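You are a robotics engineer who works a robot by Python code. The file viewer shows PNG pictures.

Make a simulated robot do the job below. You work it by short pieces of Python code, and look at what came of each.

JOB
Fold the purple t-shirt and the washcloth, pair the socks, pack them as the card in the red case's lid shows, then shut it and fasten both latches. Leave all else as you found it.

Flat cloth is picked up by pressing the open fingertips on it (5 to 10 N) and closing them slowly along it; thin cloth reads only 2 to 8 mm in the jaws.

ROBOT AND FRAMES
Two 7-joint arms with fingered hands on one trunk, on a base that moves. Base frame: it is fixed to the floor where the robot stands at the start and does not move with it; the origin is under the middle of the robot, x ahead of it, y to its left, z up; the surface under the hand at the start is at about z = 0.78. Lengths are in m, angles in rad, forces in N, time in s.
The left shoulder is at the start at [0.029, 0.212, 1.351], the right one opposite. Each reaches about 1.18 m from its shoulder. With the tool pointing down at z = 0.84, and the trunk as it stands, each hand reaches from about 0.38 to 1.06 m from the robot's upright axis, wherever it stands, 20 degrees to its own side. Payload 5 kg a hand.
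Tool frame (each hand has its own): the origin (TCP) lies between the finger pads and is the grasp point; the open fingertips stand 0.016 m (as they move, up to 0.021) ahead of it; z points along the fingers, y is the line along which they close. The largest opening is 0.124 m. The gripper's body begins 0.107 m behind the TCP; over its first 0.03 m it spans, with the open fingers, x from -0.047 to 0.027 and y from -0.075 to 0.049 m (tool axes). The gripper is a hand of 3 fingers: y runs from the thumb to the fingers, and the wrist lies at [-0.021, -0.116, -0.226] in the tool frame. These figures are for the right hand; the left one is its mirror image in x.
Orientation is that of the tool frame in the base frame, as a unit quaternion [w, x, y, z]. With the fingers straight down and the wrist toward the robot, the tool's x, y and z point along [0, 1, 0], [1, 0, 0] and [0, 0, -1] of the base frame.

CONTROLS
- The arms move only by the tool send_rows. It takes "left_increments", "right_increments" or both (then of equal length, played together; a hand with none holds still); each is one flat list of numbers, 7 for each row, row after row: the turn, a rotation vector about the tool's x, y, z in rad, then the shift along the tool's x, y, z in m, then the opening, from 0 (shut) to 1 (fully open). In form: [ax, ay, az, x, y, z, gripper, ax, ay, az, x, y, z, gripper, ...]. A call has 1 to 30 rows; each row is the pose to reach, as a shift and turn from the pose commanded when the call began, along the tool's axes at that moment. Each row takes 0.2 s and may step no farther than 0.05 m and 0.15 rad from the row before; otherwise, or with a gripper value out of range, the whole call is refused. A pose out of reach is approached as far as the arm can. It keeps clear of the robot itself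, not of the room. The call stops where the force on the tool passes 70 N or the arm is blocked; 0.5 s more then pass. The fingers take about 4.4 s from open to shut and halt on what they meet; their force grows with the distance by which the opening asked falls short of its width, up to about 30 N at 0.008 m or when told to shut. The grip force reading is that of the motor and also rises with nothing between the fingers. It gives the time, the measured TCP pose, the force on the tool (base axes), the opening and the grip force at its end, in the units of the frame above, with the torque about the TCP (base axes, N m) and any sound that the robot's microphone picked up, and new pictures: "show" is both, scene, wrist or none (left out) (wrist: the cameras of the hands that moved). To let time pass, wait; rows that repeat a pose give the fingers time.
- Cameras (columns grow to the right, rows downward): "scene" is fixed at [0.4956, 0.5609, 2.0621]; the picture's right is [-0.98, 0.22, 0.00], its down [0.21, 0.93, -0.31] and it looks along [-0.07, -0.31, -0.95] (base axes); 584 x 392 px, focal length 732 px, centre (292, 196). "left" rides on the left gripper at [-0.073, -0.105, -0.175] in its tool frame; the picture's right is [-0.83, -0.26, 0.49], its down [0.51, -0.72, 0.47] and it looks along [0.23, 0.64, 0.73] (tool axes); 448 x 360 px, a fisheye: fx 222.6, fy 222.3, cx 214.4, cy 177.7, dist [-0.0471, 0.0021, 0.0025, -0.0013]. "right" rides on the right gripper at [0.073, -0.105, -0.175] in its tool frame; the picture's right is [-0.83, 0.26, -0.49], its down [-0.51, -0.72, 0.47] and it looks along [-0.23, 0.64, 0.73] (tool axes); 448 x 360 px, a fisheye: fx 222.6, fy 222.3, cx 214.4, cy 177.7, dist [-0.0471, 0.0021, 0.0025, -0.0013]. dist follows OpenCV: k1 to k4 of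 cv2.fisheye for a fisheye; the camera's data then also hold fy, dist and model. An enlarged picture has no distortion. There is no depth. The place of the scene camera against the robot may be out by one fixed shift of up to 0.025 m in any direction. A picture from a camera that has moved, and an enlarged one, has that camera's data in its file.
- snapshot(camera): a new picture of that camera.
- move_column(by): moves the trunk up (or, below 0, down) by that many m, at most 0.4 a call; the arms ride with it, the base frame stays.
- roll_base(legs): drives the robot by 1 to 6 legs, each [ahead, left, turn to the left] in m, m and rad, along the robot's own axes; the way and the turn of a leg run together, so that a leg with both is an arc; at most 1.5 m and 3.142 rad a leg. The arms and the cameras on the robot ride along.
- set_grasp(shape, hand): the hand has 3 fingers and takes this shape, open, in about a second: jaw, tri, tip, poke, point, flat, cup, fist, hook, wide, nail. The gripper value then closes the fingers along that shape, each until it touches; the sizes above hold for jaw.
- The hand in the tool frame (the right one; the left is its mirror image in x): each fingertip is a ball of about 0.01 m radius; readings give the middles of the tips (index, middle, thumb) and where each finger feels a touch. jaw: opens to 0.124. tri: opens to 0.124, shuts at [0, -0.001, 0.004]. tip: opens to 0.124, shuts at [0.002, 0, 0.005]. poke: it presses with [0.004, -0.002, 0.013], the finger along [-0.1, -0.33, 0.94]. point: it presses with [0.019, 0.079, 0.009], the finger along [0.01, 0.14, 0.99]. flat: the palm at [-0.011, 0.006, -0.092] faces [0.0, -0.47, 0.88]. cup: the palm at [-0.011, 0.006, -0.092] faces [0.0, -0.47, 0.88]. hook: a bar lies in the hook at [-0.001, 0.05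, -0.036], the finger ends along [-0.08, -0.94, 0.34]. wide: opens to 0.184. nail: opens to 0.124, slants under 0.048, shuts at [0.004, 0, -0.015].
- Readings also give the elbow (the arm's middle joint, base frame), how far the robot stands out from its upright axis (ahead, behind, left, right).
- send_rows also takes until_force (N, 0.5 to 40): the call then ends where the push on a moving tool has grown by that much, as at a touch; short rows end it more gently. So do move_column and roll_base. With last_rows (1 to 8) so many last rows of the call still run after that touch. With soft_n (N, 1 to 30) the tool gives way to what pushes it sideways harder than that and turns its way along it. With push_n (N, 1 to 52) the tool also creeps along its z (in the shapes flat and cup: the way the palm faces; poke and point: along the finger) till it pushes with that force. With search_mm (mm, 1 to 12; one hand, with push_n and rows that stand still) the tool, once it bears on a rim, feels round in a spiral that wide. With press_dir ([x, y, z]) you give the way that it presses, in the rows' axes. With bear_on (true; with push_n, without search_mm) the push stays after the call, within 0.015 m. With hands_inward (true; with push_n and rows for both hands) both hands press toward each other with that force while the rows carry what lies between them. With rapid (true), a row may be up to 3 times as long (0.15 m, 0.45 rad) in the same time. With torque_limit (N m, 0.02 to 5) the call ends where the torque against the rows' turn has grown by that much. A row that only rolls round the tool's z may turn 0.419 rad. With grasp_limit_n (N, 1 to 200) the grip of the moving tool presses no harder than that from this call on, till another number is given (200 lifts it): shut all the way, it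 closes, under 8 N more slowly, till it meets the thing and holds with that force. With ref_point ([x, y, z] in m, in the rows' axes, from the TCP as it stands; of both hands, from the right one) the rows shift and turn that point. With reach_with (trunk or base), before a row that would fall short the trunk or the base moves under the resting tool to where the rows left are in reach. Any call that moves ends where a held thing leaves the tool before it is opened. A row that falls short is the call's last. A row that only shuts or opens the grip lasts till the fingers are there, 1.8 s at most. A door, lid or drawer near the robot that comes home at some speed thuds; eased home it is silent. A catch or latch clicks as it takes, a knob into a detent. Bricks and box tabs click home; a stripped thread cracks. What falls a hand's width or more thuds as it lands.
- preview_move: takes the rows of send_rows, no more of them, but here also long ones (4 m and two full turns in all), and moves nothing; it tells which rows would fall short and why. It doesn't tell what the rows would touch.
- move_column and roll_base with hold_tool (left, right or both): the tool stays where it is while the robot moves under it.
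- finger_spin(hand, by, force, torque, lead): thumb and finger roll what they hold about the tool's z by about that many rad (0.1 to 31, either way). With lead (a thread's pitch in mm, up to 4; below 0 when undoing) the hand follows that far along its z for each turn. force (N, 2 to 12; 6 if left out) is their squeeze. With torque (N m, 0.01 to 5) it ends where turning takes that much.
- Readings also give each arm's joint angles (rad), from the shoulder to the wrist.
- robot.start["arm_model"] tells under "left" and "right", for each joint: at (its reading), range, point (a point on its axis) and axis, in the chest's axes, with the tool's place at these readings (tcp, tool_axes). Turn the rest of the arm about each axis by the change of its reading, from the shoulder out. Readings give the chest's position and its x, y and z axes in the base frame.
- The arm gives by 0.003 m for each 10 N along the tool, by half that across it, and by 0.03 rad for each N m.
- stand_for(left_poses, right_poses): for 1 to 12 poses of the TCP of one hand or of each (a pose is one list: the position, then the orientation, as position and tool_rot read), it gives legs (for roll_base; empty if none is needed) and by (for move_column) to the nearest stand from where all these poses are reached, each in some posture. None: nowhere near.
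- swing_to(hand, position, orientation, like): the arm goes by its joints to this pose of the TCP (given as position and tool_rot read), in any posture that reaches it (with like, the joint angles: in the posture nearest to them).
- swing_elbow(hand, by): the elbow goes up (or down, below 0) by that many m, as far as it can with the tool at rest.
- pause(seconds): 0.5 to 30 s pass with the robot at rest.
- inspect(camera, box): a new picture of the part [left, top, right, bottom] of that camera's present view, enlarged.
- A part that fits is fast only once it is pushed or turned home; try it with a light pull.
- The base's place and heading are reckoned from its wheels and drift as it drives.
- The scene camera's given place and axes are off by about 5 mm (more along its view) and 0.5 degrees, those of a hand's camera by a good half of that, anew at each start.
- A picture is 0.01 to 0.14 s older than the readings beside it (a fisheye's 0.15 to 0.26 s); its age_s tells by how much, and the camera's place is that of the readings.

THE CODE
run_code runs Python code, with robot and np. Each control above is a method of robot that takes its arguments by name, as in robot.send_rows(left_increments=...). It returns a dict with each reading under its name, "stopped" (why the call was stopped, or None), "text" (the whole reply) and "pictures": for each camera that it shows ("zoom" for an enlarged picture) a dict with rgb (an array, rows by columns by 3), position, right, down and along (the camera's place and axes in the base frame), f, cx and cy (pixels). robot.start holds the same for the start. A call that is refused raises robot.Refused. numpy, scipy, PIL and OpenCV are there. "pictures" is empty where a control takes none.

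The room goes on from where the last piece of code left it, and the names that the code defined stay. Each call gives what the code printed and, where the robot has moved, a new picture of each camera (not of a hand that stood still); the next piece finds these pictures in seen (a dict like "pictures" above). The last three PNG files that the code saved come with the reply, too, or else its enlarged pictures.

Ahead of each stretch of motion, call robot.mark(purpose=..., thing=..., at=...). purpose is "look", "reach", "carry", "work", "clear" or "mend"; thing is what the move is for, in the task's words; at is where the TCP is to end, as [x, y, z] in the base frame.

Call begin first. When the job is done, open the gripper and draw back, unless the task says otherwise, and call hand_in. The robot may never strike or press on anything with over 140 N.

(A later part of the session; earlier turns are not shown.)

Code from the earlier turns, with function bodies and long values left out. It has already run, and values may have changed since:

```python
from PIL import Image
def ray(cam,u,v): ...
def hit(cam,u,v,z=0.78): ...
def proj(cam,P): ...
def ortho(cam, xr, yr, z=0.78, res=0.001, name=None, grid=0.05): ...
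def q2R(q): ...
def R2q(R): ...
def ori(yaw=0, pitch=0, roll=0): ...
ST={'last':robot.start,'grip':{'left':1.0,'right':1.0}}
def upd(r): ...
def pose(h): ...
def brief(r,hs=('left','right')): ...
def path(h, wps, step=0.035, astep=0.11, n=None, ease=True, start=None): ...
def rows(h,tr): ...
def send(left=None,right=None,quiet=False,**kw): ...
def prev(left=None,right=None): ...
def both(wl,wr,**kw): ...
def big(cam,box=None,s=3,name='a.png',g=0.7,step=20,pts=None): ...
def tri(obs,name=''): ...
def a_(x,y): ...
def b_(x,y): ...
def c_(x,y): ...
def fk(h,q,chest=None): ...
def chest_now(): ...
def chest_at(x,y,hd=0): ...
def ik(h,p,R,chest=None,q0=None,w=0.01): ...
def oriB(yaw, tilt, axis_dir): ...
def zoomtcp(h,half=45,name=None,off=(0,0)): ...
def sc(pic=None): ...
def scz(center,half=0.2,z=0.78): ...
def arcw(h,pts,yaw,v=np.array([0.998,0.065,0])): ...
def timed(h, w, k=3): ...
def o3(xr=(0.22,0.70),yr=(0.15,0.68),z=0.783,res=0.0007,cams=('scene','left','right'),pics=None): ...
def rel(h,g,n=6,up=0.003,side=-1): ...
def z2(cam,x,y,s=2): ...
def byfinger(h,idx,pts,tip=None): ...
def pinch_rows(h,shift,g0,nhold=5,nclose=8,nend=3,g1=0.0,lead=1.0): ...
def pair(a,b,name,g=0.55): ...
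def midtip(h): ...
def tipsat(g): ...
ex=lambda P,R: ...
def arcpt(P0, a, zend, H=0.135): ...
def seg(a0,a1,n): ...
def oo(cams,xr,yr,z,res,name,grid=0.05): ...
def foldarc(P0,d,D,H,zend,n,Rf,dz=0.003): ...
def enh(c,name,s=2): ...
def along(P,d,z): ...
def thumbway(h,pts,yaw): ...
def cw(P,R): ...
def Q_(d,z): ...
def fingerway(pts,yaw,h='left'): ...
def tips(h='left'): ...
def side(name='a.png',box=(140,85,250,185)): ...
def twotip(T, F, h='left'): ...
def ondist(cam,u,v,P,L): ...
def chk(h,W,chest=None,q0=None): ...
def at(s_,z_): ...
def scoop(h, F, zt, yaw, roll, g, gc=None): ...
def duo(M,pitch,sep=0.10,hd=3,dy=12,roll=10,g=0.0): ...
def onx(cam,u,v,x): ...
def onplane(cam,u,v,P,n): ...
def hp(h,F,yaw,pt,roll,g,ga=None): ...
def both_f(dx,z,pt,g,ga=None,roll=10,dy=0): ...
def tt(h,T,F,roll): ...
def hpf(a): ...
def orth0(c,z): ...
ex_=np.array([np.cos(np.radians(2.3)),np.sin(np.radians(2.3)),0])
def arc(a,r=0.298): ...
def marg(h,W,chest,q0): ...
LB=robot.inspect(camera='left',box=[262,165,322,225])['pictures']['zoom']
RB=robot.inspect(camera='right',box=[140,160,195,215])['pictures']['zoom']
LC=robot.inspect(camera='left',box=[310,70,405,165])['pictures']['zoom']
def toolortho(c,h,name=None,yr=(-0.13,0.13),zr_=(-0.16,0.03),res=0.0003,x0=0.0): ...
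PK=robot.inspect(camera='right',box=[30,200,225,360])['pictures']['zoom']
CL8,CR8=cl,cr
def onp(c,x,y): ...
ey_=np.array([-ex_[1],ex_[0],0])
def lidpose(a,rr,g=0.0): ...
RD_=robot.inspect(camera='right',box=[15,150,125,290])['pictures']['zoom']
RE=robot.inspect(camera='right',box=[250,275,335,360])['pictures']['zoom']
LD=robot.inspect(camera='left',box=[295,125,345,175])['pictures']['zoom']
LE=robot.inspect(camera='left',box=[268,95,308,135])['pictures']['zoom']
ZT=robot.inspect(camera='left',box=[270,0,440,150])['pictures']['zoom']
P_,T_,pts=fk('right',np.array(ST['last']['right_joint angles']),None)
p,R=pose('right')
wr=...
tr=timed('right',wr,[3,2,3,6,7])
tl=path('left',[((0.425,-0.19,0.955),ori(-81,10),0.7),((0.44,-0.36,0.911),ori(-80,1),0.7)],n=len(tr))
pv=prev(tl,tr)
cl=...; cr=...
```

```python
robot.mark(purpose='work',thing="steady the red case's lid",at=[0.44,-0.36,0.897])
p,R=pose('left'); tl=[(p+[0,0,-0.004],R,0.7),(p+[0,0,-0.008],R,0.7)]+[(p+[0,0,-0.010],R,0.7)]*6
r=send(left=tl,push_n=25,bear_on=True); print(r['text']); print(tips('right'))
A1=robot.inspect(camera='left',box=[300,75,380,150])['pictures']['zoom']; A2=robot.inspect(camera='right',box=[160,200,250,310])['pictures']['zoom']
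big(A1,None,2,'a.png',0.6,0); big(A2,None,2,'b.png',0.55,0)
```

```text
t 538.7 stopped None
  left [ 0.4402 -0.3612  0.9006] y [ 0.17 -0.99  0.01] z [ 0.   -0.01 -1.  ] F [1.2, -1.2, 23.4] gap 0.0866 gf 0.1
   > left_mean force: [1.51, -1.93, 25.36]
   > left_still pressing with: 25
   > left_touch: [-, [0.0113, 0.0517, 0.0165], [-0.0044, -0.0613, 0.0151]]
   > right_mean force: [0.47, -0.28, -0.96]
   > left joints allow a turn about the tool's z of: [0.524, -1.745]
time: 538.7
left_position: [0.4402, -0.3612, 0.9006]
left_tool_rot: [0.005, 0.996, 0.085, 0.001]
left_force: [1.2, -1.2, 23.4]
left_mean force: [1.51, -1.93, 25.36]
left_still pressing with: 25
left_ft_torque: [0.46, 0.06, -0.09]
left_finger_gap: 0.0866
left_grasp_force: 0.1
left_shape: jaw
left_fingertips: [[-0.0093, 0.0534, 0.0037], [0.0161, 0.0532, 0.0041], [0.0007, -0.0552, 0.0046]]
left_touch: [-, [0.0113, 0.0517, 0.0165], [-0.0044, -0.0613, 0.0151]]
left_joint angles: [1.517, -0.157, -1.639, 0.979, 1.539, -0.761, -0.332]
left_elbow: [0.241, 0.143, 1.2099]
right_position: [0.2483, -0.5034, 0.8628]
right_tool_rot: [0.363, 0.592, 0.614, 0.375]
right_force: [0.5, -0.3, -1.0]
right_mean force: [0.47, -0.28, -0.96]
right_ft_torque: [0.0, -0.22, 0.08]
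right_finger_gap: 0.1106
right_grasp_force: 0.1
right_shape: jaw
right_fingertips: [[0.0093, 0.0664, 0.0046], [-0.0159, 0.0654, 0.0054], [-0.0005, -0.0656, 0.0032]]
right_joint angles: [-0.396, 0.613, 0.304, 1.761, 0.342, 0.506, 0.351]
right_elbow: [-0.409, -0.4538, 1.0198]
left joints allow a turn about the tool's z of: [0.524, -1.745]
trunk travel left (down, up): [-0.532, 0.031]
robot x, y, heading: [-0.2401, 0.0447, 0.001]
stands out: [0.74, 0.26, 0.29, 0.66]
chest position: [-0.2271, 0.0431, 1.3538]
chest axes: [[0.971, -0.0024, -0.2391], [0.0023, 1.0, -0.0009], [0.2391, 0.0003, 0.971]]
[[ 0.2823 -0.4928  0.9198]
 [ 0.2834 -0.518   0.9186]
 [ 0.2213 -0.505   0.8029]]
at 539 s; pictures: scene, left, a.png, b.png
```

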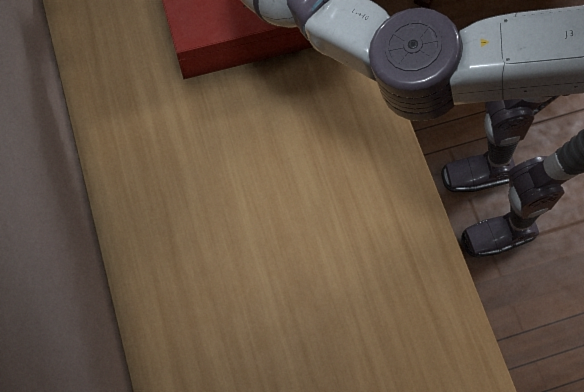

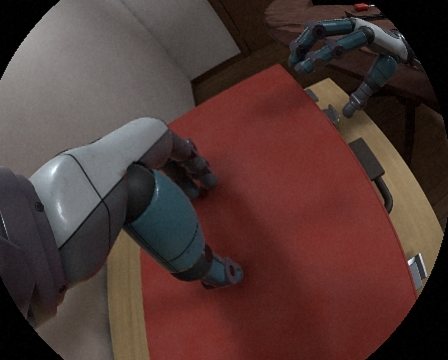

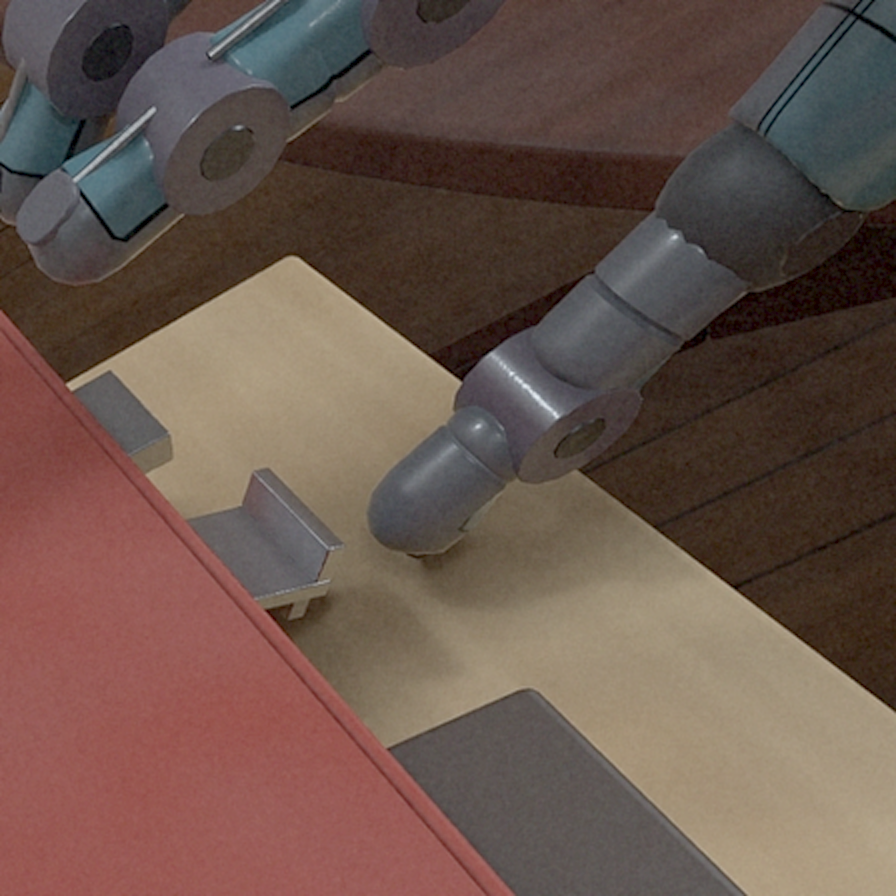

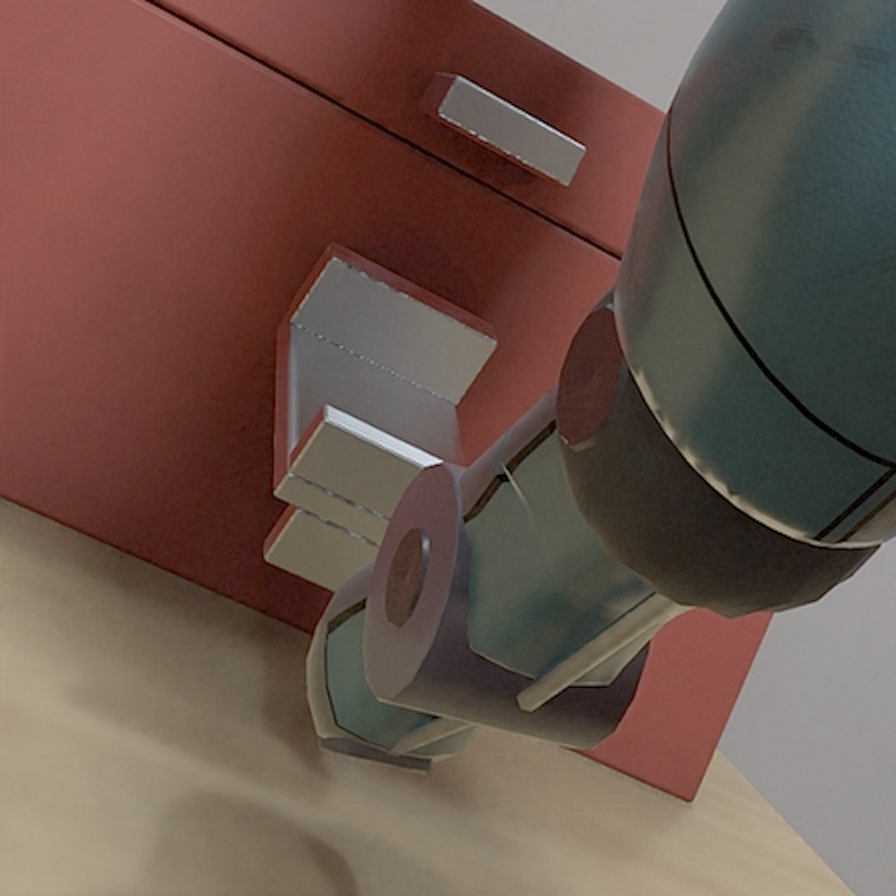

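```python
tri([z2(A1,342,547),z2(A2,327,418)],'hook top LF')
tri([z2(A1,326,594),z2(A2,281,500)],'plate bottom LF')
tri([z2(A1,302,615),z2(A2,267,561)],'lower lip LF')
tri([z2(A1,170,435),z2(A2,458,76)],'catch top LF');tri([z2(A1,110,371),z2(A2,586,148)],'catch top RF')
print('thumb proj',proj(A1,[tips('right')[2]])*2,proj(A2,[tips('right')[2]])*2)
for n,a in [('case bottom FR',(692,801)),('bottom',(150,565))]:
    print(n,onplane(A2,a[0]/2-0.5,a[1]/2-0.5,np.array([0.2838,-0.365,0.8]),ex_).round(4))
for n,a in [('root top LB',(330,243)),('root top LF',(337,259)),('plate root L top',(291,322)),('plate root bottom',(277,330)),('hook top LF',(327,418)),('plate bottom LF',(281,500))]:
    print(n,onplane(A2,a[0]/2-0.5,a[1]/2-0.5,np.array([0.247,-0.4935,0.8]),ey_).round(4))
```

```text
hook top LF [ 0.2466 -0.4929  0.8187] [0.3 0.3]
plate bottom LF [ 0.2499 -0.4932  0.8062] [0.5 0.5]
lower lip LF [ 0.2535 -0.4967  0.798 ] [0.1 0.1]
catch top LF [ 0.2766 -0.4939  0.8697] [0.7 0.7]
catch top RF [ 0.2779 -0.5195  0.8697] [0.6 0.6]
thumb proj [[436.77   507.4284]] [[381.144  644.4734]]
case bottom FR [ 0.293  -0.5953  0.7826]
bottom [ 0.2888 -0.4901  0.7819]
root top LB [ 0.2909 -0.4917  0.837 ]
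root top LF [ 0.2822 -0.4921  0.8358]
plate root L top [ 0.2892 -0.4918  0.8233]
plate root bottom [ 0.2948 -0.4916  0.8206]
hook top LF [ 0.2479 -0.4935  0.8187]
plate bottom LF [ 0.2493 -0.4934  0.8067]
at 539 s; pictures: none, as the robot has not moved
```

```python
def thp(P,pt,g=0.9): return thumbway('right',[(P,pt,g)],2.3)[0]
robot.mark(purpose='reach',thing="red case's right latch",at=thp((0.245,-0.5075,0.7955),63)[0].round(3).tolist())
tr=[thp(P,63) for P in [(0.227,-0.506,0.799),(0.233,-0.507,0.7962),(0.238,-0.5075,0.7955),(0.241,-0.5075,0.7955),(0.243,-0.5075,0.7955),(0.245,-0.5075,0.7955),(0.247,-0.5075,0.7955),(0.249,-0.5075,0.7955)]]
r=send(right=tr,until_force=2.5); print(tips('right')[2], r.get('left_force'))
A1=robot.inspect(camera='left',box=[305,85,365,145])['pictures']['zoom']; A2=robot.inspect(camera='right',box=[160,215,250,315])['pictures']['zoom']
big(A1,None,2,'a.png',0.6,0); big(A2,None,2,'b.png',0.55,0)
```

```text
t 541.0 stopped stopped in row 8 (right hand): the force on the tool changed by as much as was asked; the commanded pose now lies on the row's line, as far along as the tool got
  right [ 0.2712 -0.5064  0.8566] y [0.46 0.02 0.89] z [ 0.89  0.03 -0.46] F [-1.8, -0.3, -0.8] gap 0.114 gf 0.0
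   > left_still pressing with: 25
   > left_touch: [-, [0.0106, 0.053, 0.0159], [-0.0048, -0.0606, 0.0155]]
   > right_touch: [-, -, [0.0005, -0.0628, 0.0098]]
   > right joints allow a turn about the tool's z of: [0.873, -3.665]
   > stopped in row 8 (right hand): the force on the tool changed by as much as was asked; the commanded pose now lies on the row's line, as far along as the tool got
[ 0.2442 -0.508   0.7943] [-0.1, 0.0, 24.7]
at 541 s; pictures: scene, right, a.png, b.png
```

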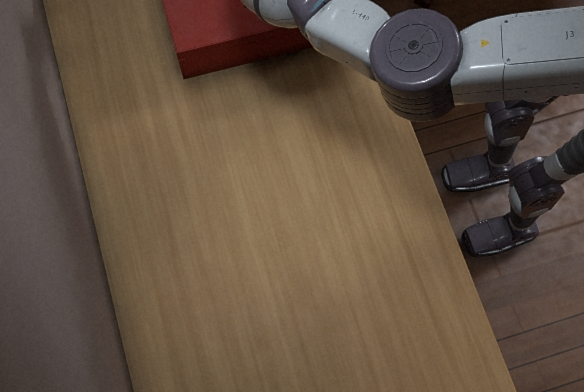

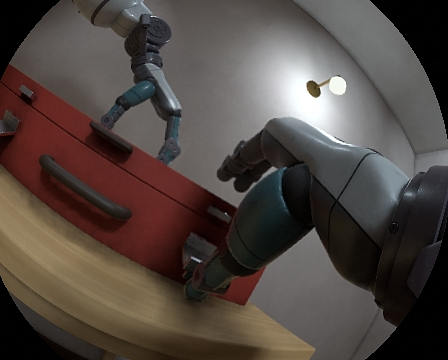

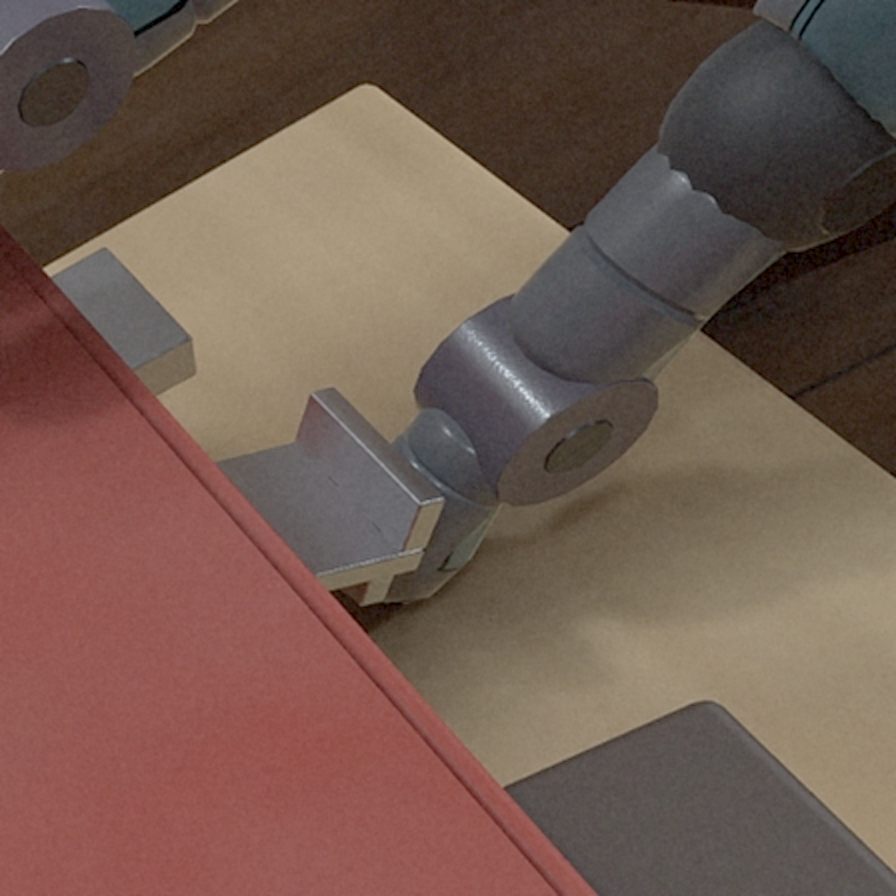

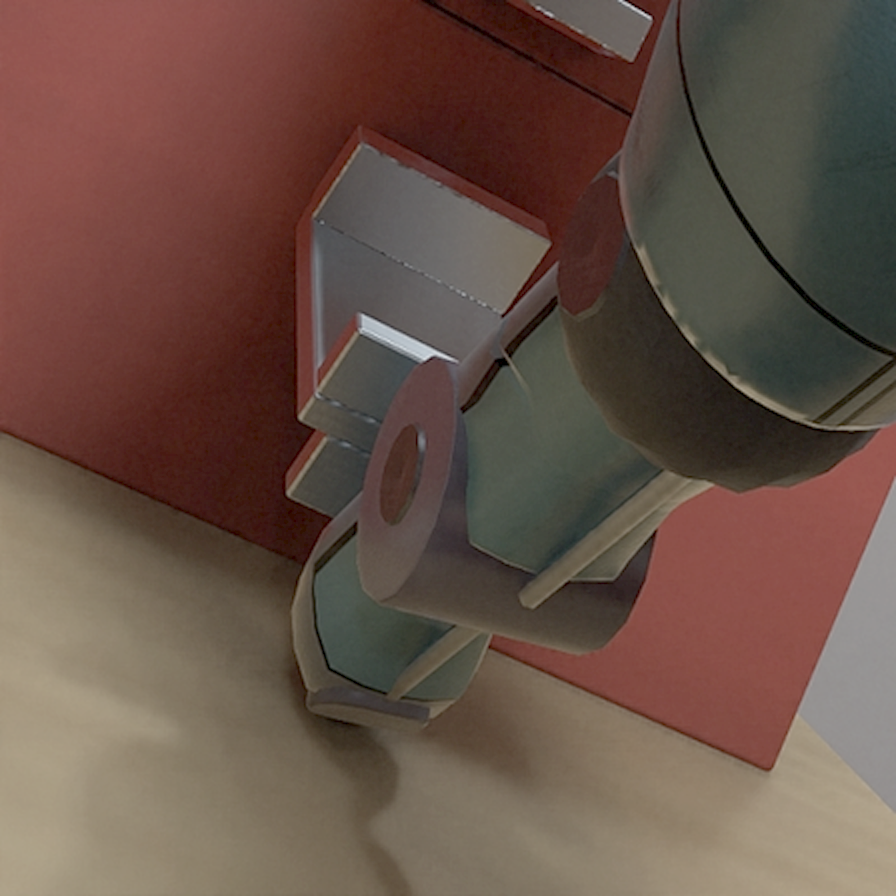

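```python
def latchball(Hh,y,phi,pt,pre):
    a=np.radians(-47.6+phi); E=np.array([Hh[0]-0.047*np.cos(a),y,Hh[1]+0.047*np.sin(a)]); b=np.radians(21+pt-63)
    return E-(0.0105-pre)*np.array([np.cos(b),0,np.sin(b)])
HR=(0.2857,0.8327); yR=-0.5075
phis=[3,8,15,23,32,42,52,62,72,81,87,90]
tr=[]
for ph in phis:
    pt=63+19*np.clip((ph-10)/80,0,1); pre=np.interp(ph,[0,10,35,70,90],[0.0045,0.0055,0.0045,0.002,0.001])
    B=latchball(HR,yR,ph,pt,pre); tr.append(thp(B,pt)); print(ph,B.round(4),round(pt))
p,R=pose('right'); print(p,thp(latchball(HR,yR,0,63,0.0035),63)[0])
```

```text
3 [ 0.2469 -0.5075  0.7977] 63
8 [ 0.2446 -0.5075  0.8009] 63
15 [ 0.2413 -0.5075  0.8054] 64
23 [ 0.2379 -0.5075  0.8109] 66
32 [ 0.2352 -0.5075  0.8175] 68
42 [ 0.2332 -0.5075  0.825 ] 71
52 [ 0.2327 -0.5075  0.8326] 73
62 [ 0.2336 -0.5075  0.84  ] 75
72 [ 0.2359 -0.5075  0.8471] 78
81 [ 0.2393 -0.5075  0.853 ] 80
87 [ 0.2421 -0.5075  0.8566] 81
90 [ 0.2437 -0.5075  0.8583] 82
[ 0.2712 -0.5064  0.8566] [ 0.2742 -0.5064  0.8557]
at 541 s; pictures: none, as the robot has not moved
```

```python
def flip(Hh,y,phis=phis):
    tr=[]
    for ph in phis:
        pt=63+19*np.clip((ph-10)/80,0,1); pre=np.interp(ph,[0,10,35,70,90],[0.0018,0.003,0.0032,0.002,0.001])
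        tr.append(thp(latchball(Hh,y,ph,pt,pre)+[0,0,np.interp(ph,[0,10,70],[0.0015,0.002,0.0])],pt))
    return tr
tr=flip(HR,yR)
robot.mark(purpose='work',thing="fasten the right latch",at=tr[-1][0].round(3).tolist())
r=send(right=tr,until_force=14); print(tips('right')[2], r.get('left_force'),[l for l in r['text'].split('\n') if 'sound' in l])
A1=robot.inspect(camera='left',box=[300,65,370,135])['pictures']['zoom']; A2=robot.inspect(camera='right',box=[155,220,255,330])['pictures']['zoom']
big(A1,None,2,'a.png',0.6,0); big(A2,None,2,'b.png',0.55,0)
```

```text
t 545.5 stopped stopped in row 12 (right hand): the force on the tool changed by as much as was asked; the commanded pose now lies on the row's line, as far along as the tool got
  right [ 0.245  -0.5078  0.9237] y [0.17 0.   0.99] z [ 0.98  0.05 -0.17] F [-1.2, 0.2, -0.7] gap 0.1121 gf 0.0
   > left_still pressing with: 25
   > left_touch: [-, [0.0101, 0.0526, 0.0161], [-0.0047, -0.0612, 0.0145]]
   > right_touch: [-, -, [0.0051, -0.0759, 0.0129]]
   > right joints allow a turn about the tool's z of: [1.047, -2.618]
   > stopped in row 12 (right hand): the force on the tool changed by as much as was asked; the commanded pose now lies on the row's line, as far along as the tool got
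[ 0.238  -0.5076  0.8594] [3.3, -0.1, 27.3] []
at 546 s; pictures: scene, right, a.png, b.png
```

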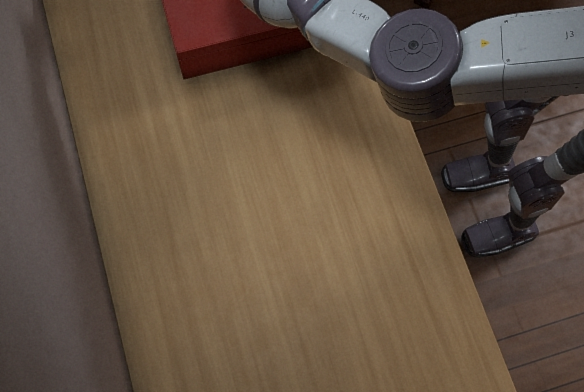

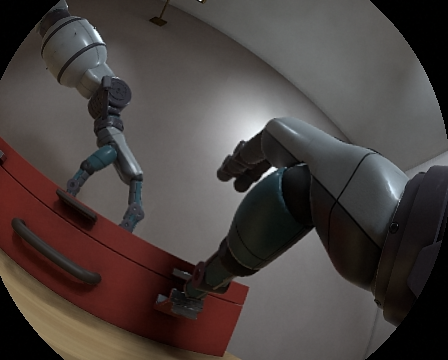

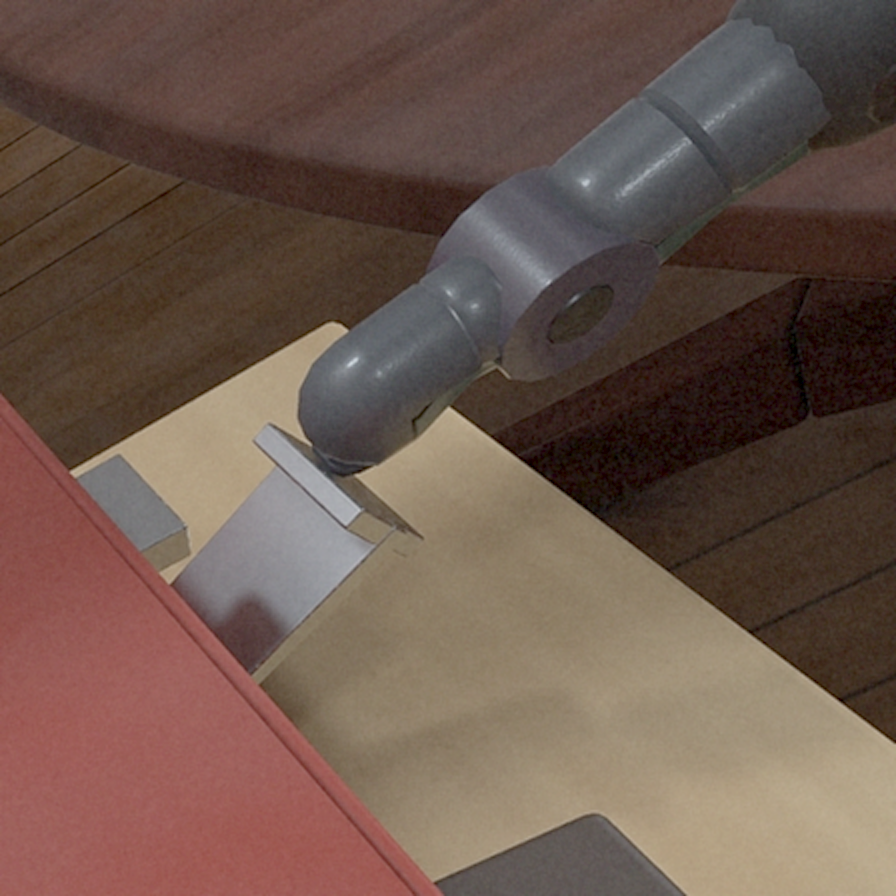

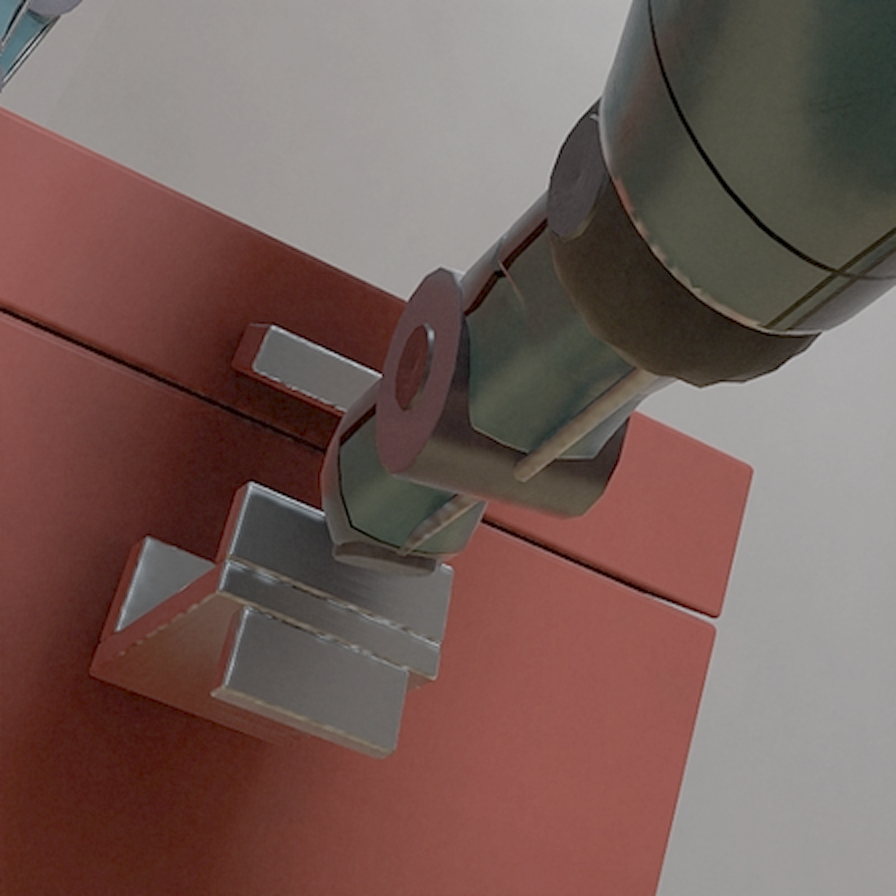

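```python
h1=tri([z2(A1,362,511),z2(A2,251,484)],'hook top LF')
tri([z2(A1,346,527),z2(A2,238,487)],'hook top LB')
tri([z2(A1,270,424),z2(A2,452,569)],'hook top RF')
pb=tri([z2(A1,402,534),z2(A2,219,591)],'plate bottom LF')
e1=tri([z2(A1,423,539),z2(A2,220,693)],'lower lip LF')
tri([z2(A1,187,527),z2(A2,272,325)],'catch top LF')
for n,a in [('root top LF',(148,537)),('plate root L top',(113,631)),('plate root bottom',(90,672))]:
    print(n,onplane(A2,a[0]/2-0.5,a[1]/2-0.5,np.array([0.247,-0.4925,0.8]),ey_).round(4))
old=np.array([[0.2466,0.8187],[0.2499,0.8062],[0.2535,0.798]]); new=np.array([h1[[0,2]],pb[[0,2]],e1[[0,2]]])
co,cn=old@[1,1j],new@[1,1j]; rot=np.sum((cn-cn.mean())*np.conj(co-co.mean())); rot/=abs(rot); hh=(cn.mean()-rot*co.mean())/(1-rot); print(np.degrees(np.angle(rot)),hh)
```

```text
hook top LF [ 0.2494 -0.4959  0.8501] [2. 2.]
hook top LB [ 0.2524 -0.4951  0.8492] [1.9 1.9]
hook top RF [ 0.251  -0.5274  0.8503] [2.1 2.1]
plate bottom LF [ 0.2426 -0.4962  0.839 ] [2.9 2.9]
lower lip LF [ 0.2371 -0.5     0.8307] [3.6 3.6]
catch top LF [ 0.2776 -0.4948  0.8693] [0.4 0.4]
root top LF [ 0.2809 -0.4911  0.8373]
plate root L top [ 0.2776 -0.4913  0.8257]
plate root bottom [ 0.2803 -0.4912  0.8202]
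-50.35083714001548 (0.28087428947347276+0.8311715311469048j)
at 546 s; pictures: none, as the robot has not moved
```

```python
robot.mark(purpose='mend',thing="right latch: get under the flap's lip",at=thp((0.227,yR,0.814),70)[0].round(3).tolist())
tr=timed('right',[thp((0.225,yR,0.855),79),thp((0.218,yR,0.835),74),thp((0.226,yR,0.814),70)],[2,2,3])
r=send(right=tr); print(tips('right')[2], r.get('left_force'))
A1=robot.inspect(camera='left',box=[300,75,370,145])['pictures']['zoom']; A2=robot.inspect(camera='right',box=[155,205,255,315])['pictures']['zoom']
big(A1,None,2,'a.png',0.6,0); big(A2,None,2,'b.png',0.55,0)
```

```text
t 548.5 stopped None
  right [ 0.2478 -0.5082  0.8752] y [0.33 0.01 0.94] z [ 0.94  0.04 -0.34] F [0.4, -0.4, -1.2] gap 0.114 gf 0.1
   > left_still pressing with: 25
   > left_touch: [-, [0.0106, 0.0532, 0.0164], [-0.0053, -0.06, 0.0147]]
   > right joints allow a turn about the tool's z of: [1.047, -2.443]
[ 0.2296 -0.5087  0.8121] [2.2, -0.6, 24.0]
at 548 s; pictures: scene, right, a.png, b.png
```

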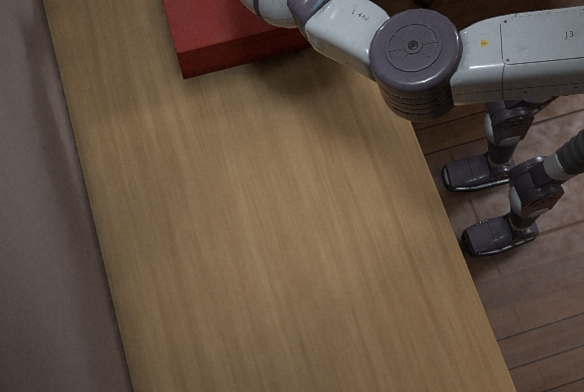

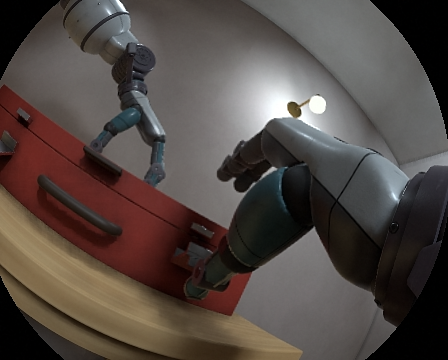

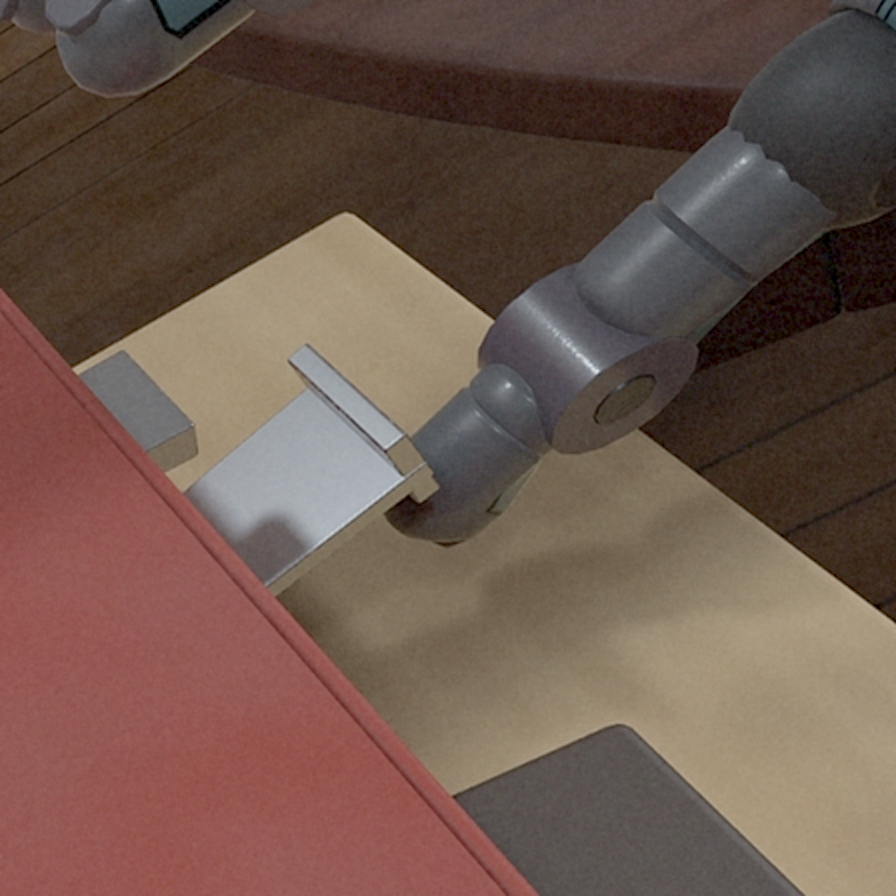

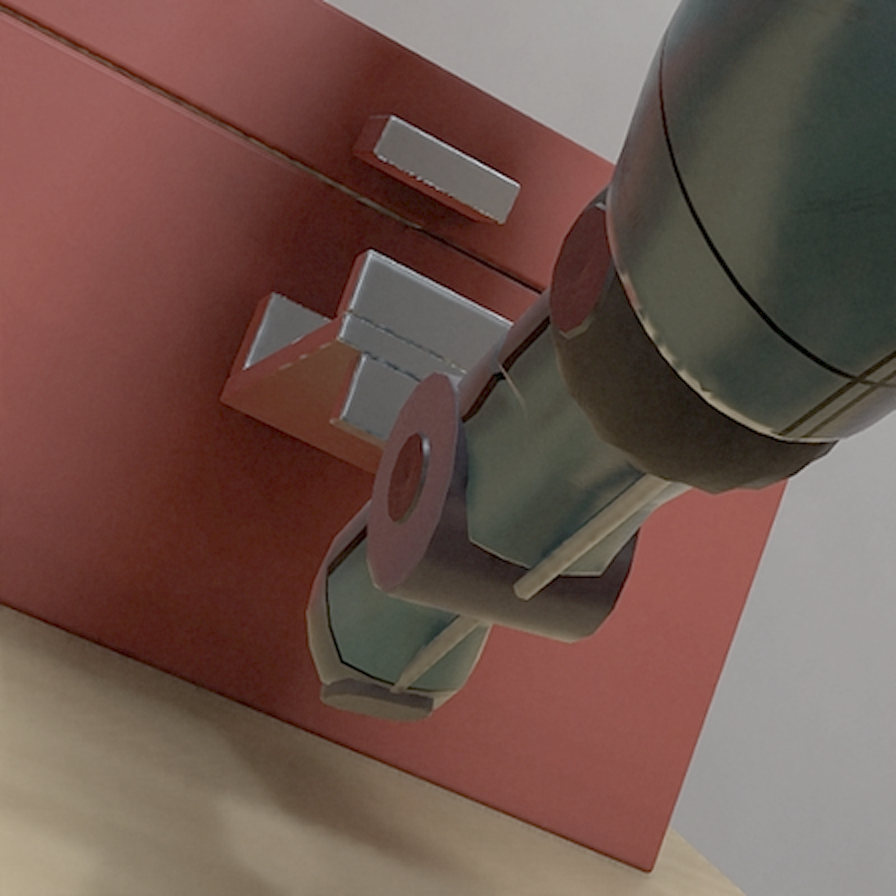

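```python
def press_rows(dx,y,start=0):
    pts=[(0.236,0.815,71),(0.241,0.821,73),(0.245,0.829,76),(0.247,0.837,79),(0.250,0.845,82),(0.253,0.851,84),(0.256,0.855,84),(0.2585,0.857,84),(0.2605,0.8585,84),(0.2625,0.8595,84),(0.2645,0.860,84),(0.2665,0.8605,84),(0.2685,0.861,84),(0.2705,0.861,84),(0.2725,0.861,84)]
    return [thp((x+dx,y,z),pt) for x,z,pt in pts[start:]]
tr=press_rows(0,yR)
robot.mark(purpose='work',thing="fasten the right latch",at=tr[-4][0].round(3).tolist())
r=send(right=tr,until_force=24); print(tips('right')[2], r.get('left_force')); print([l for l in r['text'].split('\n') if 'sound' in l or 'click' in l or 'heard' in l])
A1=robot.inspect(camera='left',box=[290,65,360,135])['pictures']['zoom']; A2=robot.inspect(camera='right',box=[155,225,255,335])['pictures']['zoom']
big(A1,None,2,'a.png',0.6,0); big(A2,None,2,'b.png',0.55,0)
```

```text
t 552.7 stopped None
  right [ 0.2689 -0.5073  0.9263] y [0.14 0.   0.99] z [ 0.99  0.04 -0.14] F [-15.3, -1.0, 0.6] gap 0.114 gf 0.1
   > left_still pressing with: 25
   > left_touch: [-, [0.0104, 0.0525, 0.0164], [-0.0038, -0.0625, 0.0148]]
   > right_touch: [-, -, [-0.0007, -0.0665, 0.0105]]
   > right joints allow a turn about the tool's z of: [1.222, -2.618]
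[ 0.2632 -0.5084  0.8579] [4.8, -0.4, 25.0]
[]
at 553 s; pictures: scene, right, a.png, b.png
```

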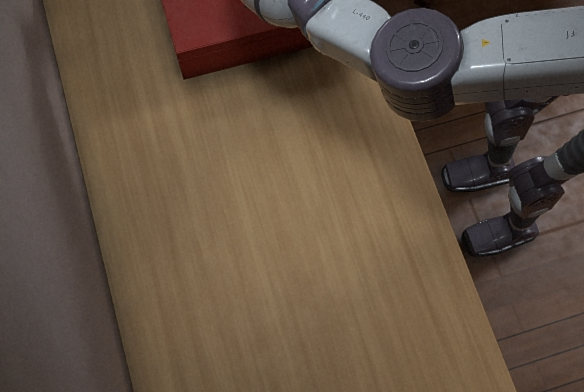

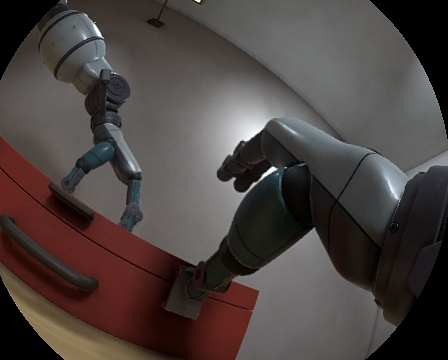

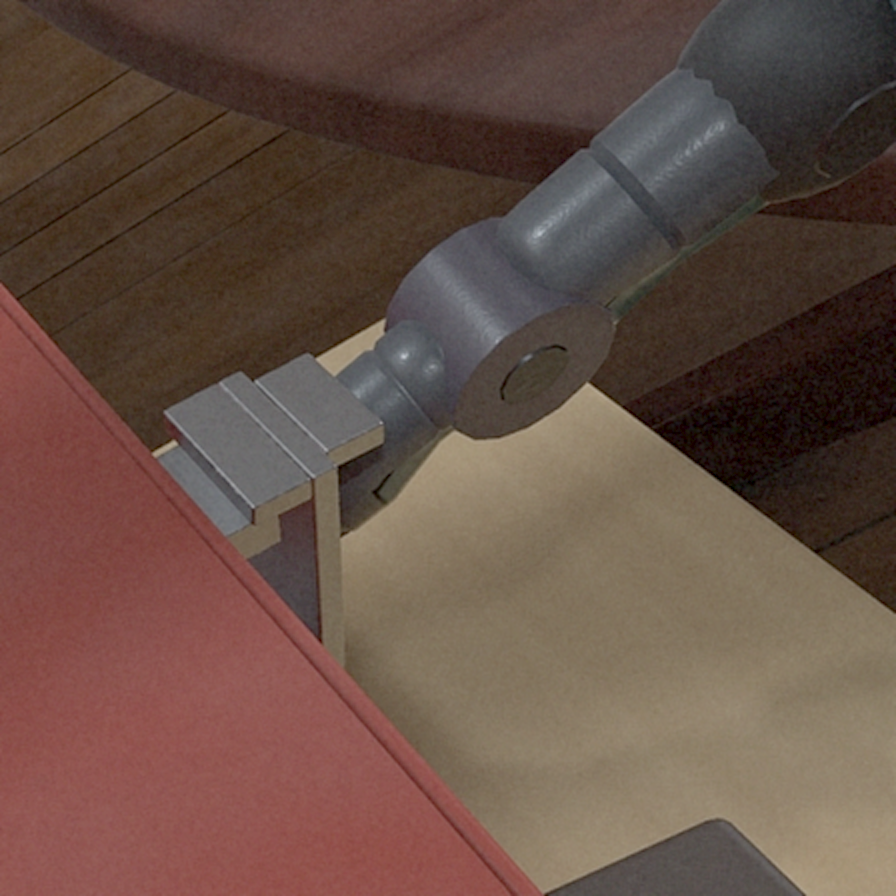

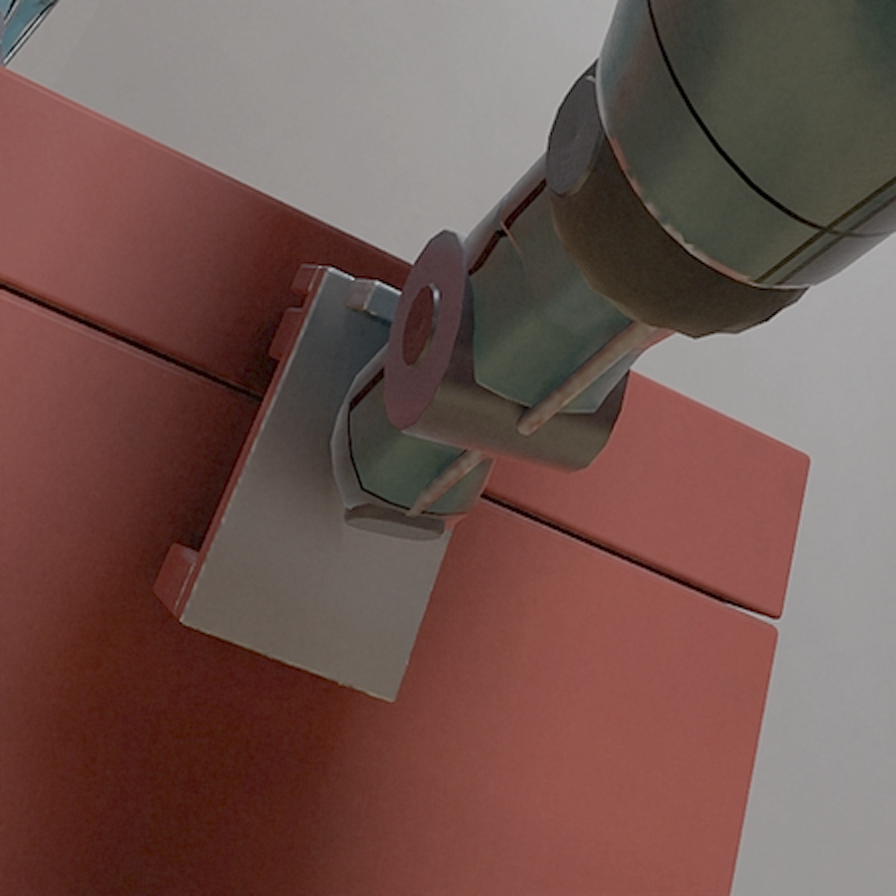

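```python
print([k for k in r.keys()])
p,R=pose('right'); tr=[(p+ex_*0.0012*i+[0,0,0.0001*i],R,0.9) for i in range(1,11)]
r=send(right=tr,until_force=16); print(tips('right')[2], r.get('left_force'),r['left_position']); print(r['text'][-700:])
A1=robot.inspect(camera='left',box=[290,65,360,135])['pictures']['zoom']; A2=robot.inspect(camera='right',box=[155,225,255,335])['pictures']['zoom']
big(A1,None,2,'a.png',0.6,0); big(A2,None,2,'b.png',0.55,0)
```

```text
['stopped', 'text', 'time', 'left_position', 'left_tool_rot', 'left_force', 'left_still pressing with', 'left_ft_torque', 'left_finger_gap', 'left_grasp_force', 'left_shape', 'left_fingertips', 'left_touch', 'left_joint angles', 'left_elbow', 'right_position', 'right_tool_rot', 'right_force', 'right_ft_torque', 'right_finger_gap', 'right_grasp_force', 'right_shape', 'right_fingertips', 'right_touch', 'right_joint angles', 'right_elbow', "right joints allow a turn about the tool's z of", 'trunk travel left (down, up)', 'robot x, y, heading', 'stands out', 'chest position', 'chest axes', 'pictures']
t 555.7 stopped None
  right [ 0.2813 -0.5084  0.9258] y [0.15 0.01 0.99] z [ 0.99  0.04 -0.15] F [-17.5, -5.3, -1.4] gap 0.1125 gf 0.0
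   > left_still pressing with: 25
   > left_touch: [-, [0.0099, 0.0524, 0.0154], [-0.0039, -0.0628, 0.0152]]
   > right_touch: [-, -, [-0.0013, -0.0658, 0.0112]]
   > right joints allow a turn about the tool's z of: [1.047, -2.618]
[ 0.2753 -0.5105  0.8586] [9.9, -0.3, 24.5] [0.443, -0.3601, 0.9006]
 [-17.5, -5.3, -1.4]
right_ft_torque: [-0.33, 0.88, 0.02]
right_finger_gap: 0.1125
right_grasp_force: 0.0
right_shape: jaw
right_fingertips: [[0.0093, 0.0664, 0.0046], [-0.0159, 0.0654, 0.0054], [-0.0017, -0.0674, 0.0038]]
right_touch: [-, -, [-0.0013, -0.0658, 0.0112]]
right_joint angles: [-0.241, 0.555, 0.295, 1.658, 0.328, 0.784, 0.346]
right_elbow: [-0.363, -0.43, 0.978]
right joints allow a turn about the tool's z of: [1.047, -2.618]
trunk travel left (down, up): [-0.532, 0.031]
robot x, y, heading: [-0.2401, 0.0447, 0.001]
stands out: [0.74, 0.26, 0.29, 0.65]
chest position: [-0.2282, 0.043, 1.3538]
chest axes: [[0.9712, -0.0025, -0.2381], [0.0024, 1.0, -0.0006], [0.2381, 0.0, 0.9712]]
at 556 s; pictures: scene, right, a.png, b.png
```

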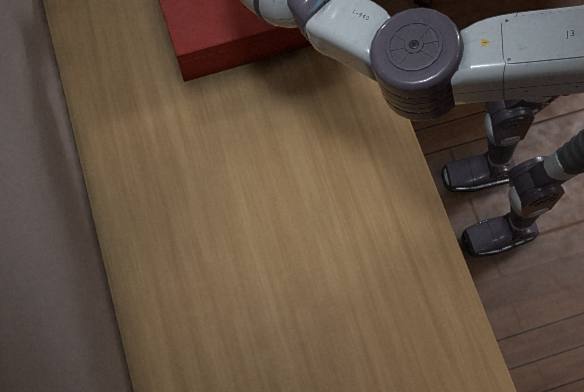

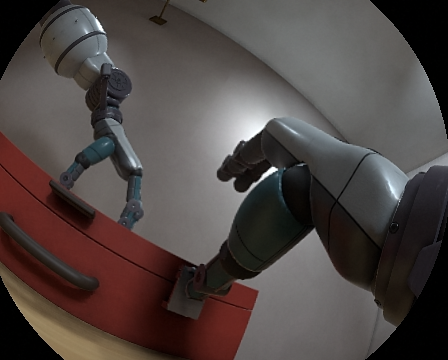

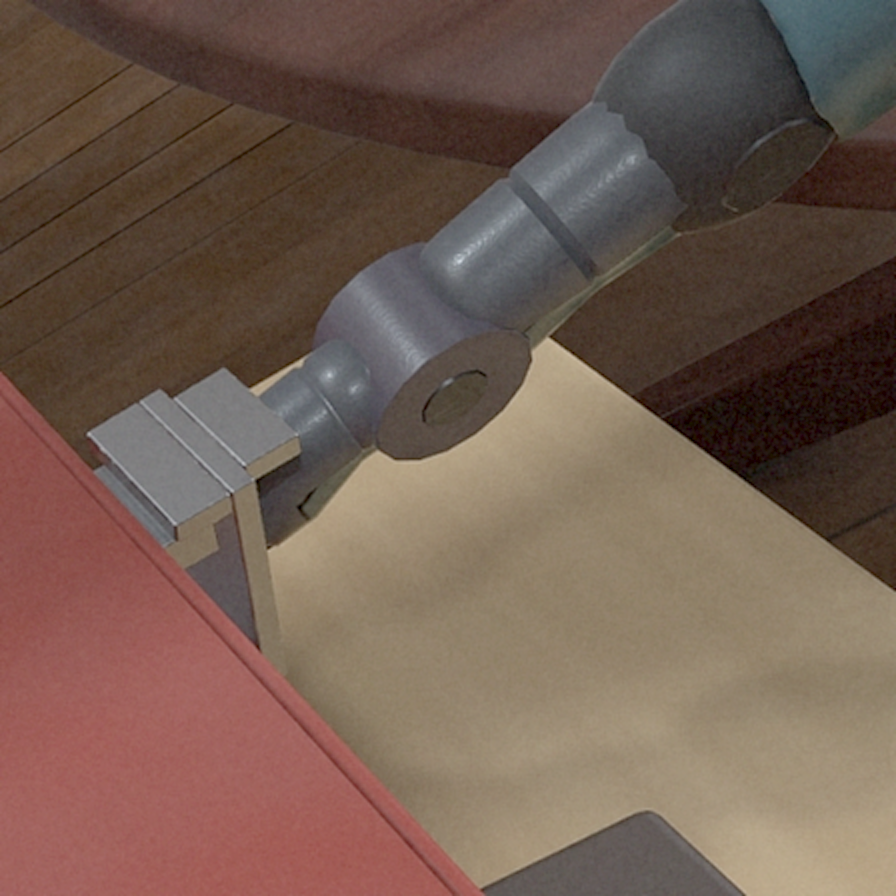

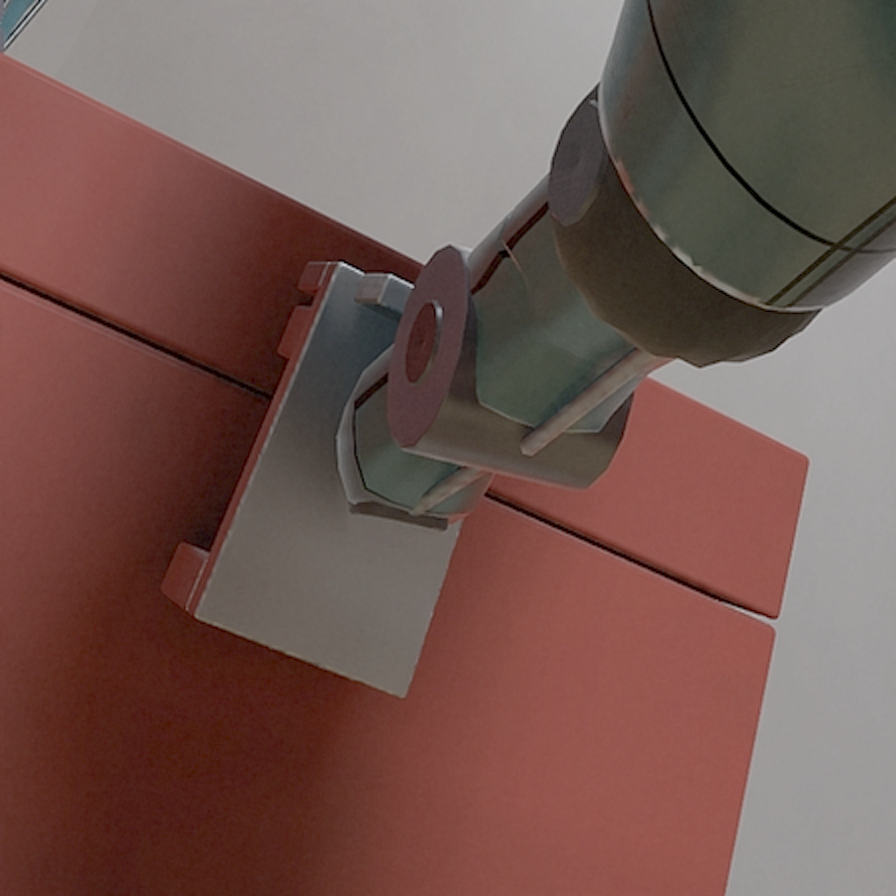

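```python
print(r['left_ft_torque'],r['left_force'],tips('left'))
B1=robot.inspect(camera='left',box=[290,88,322,120])['pictures']['zoom']; B2=robot.inspect(camera='right',box=[158,258,218,322])['pictures']['zoom']
big(B1,None,2,'a.png',0.6,0); big(B2,None,2,'b.png',0.5,0)
cl=robot.snapshot(camera='left')['pictures']['left']; cr=robot.snapshot(camera='right')['pictures']['right']
oo([cl],(0.2,0.62),(-0.66,-0.12),0.884,0.0007,'c.png',0.02)
tri([z2(A1,176,527),z2(A2,310,263)],'hook tip top L'); tri([z2(A1,254,481),z2(A2,338,263)],'plate top outer L'); tri([z2(A1,299,437),z2(A2,380,281)],'lip tip top L')
tri([z2(A1,217,549),z2(A2,290,358)],'catch bottom front L')
```

```text
[0.44, -0.04, -0.23] [9.9, -0.3, 24.5] [[ 0.4429 -0.4143  0.8975]
 [ 0.4677 -0.4099  0.8972]
 [ 0.4349 -0.3063  0.8957]]
hook tip top L [ 0.2955 -0.4947  0.8751] [0.8 0.8]
plate top outer L [ 0.2831 -0.4955  0.8751] [0.6 0.6]
lip tip top L [ 0.2744 -0.5001  0.8744] [0.1 0.1]
catch bottom front L [ 0.2898 -0.4969  0.8629] [0.7 0.7]
at 556 s; pictures: a.png, b.png, c.png
```

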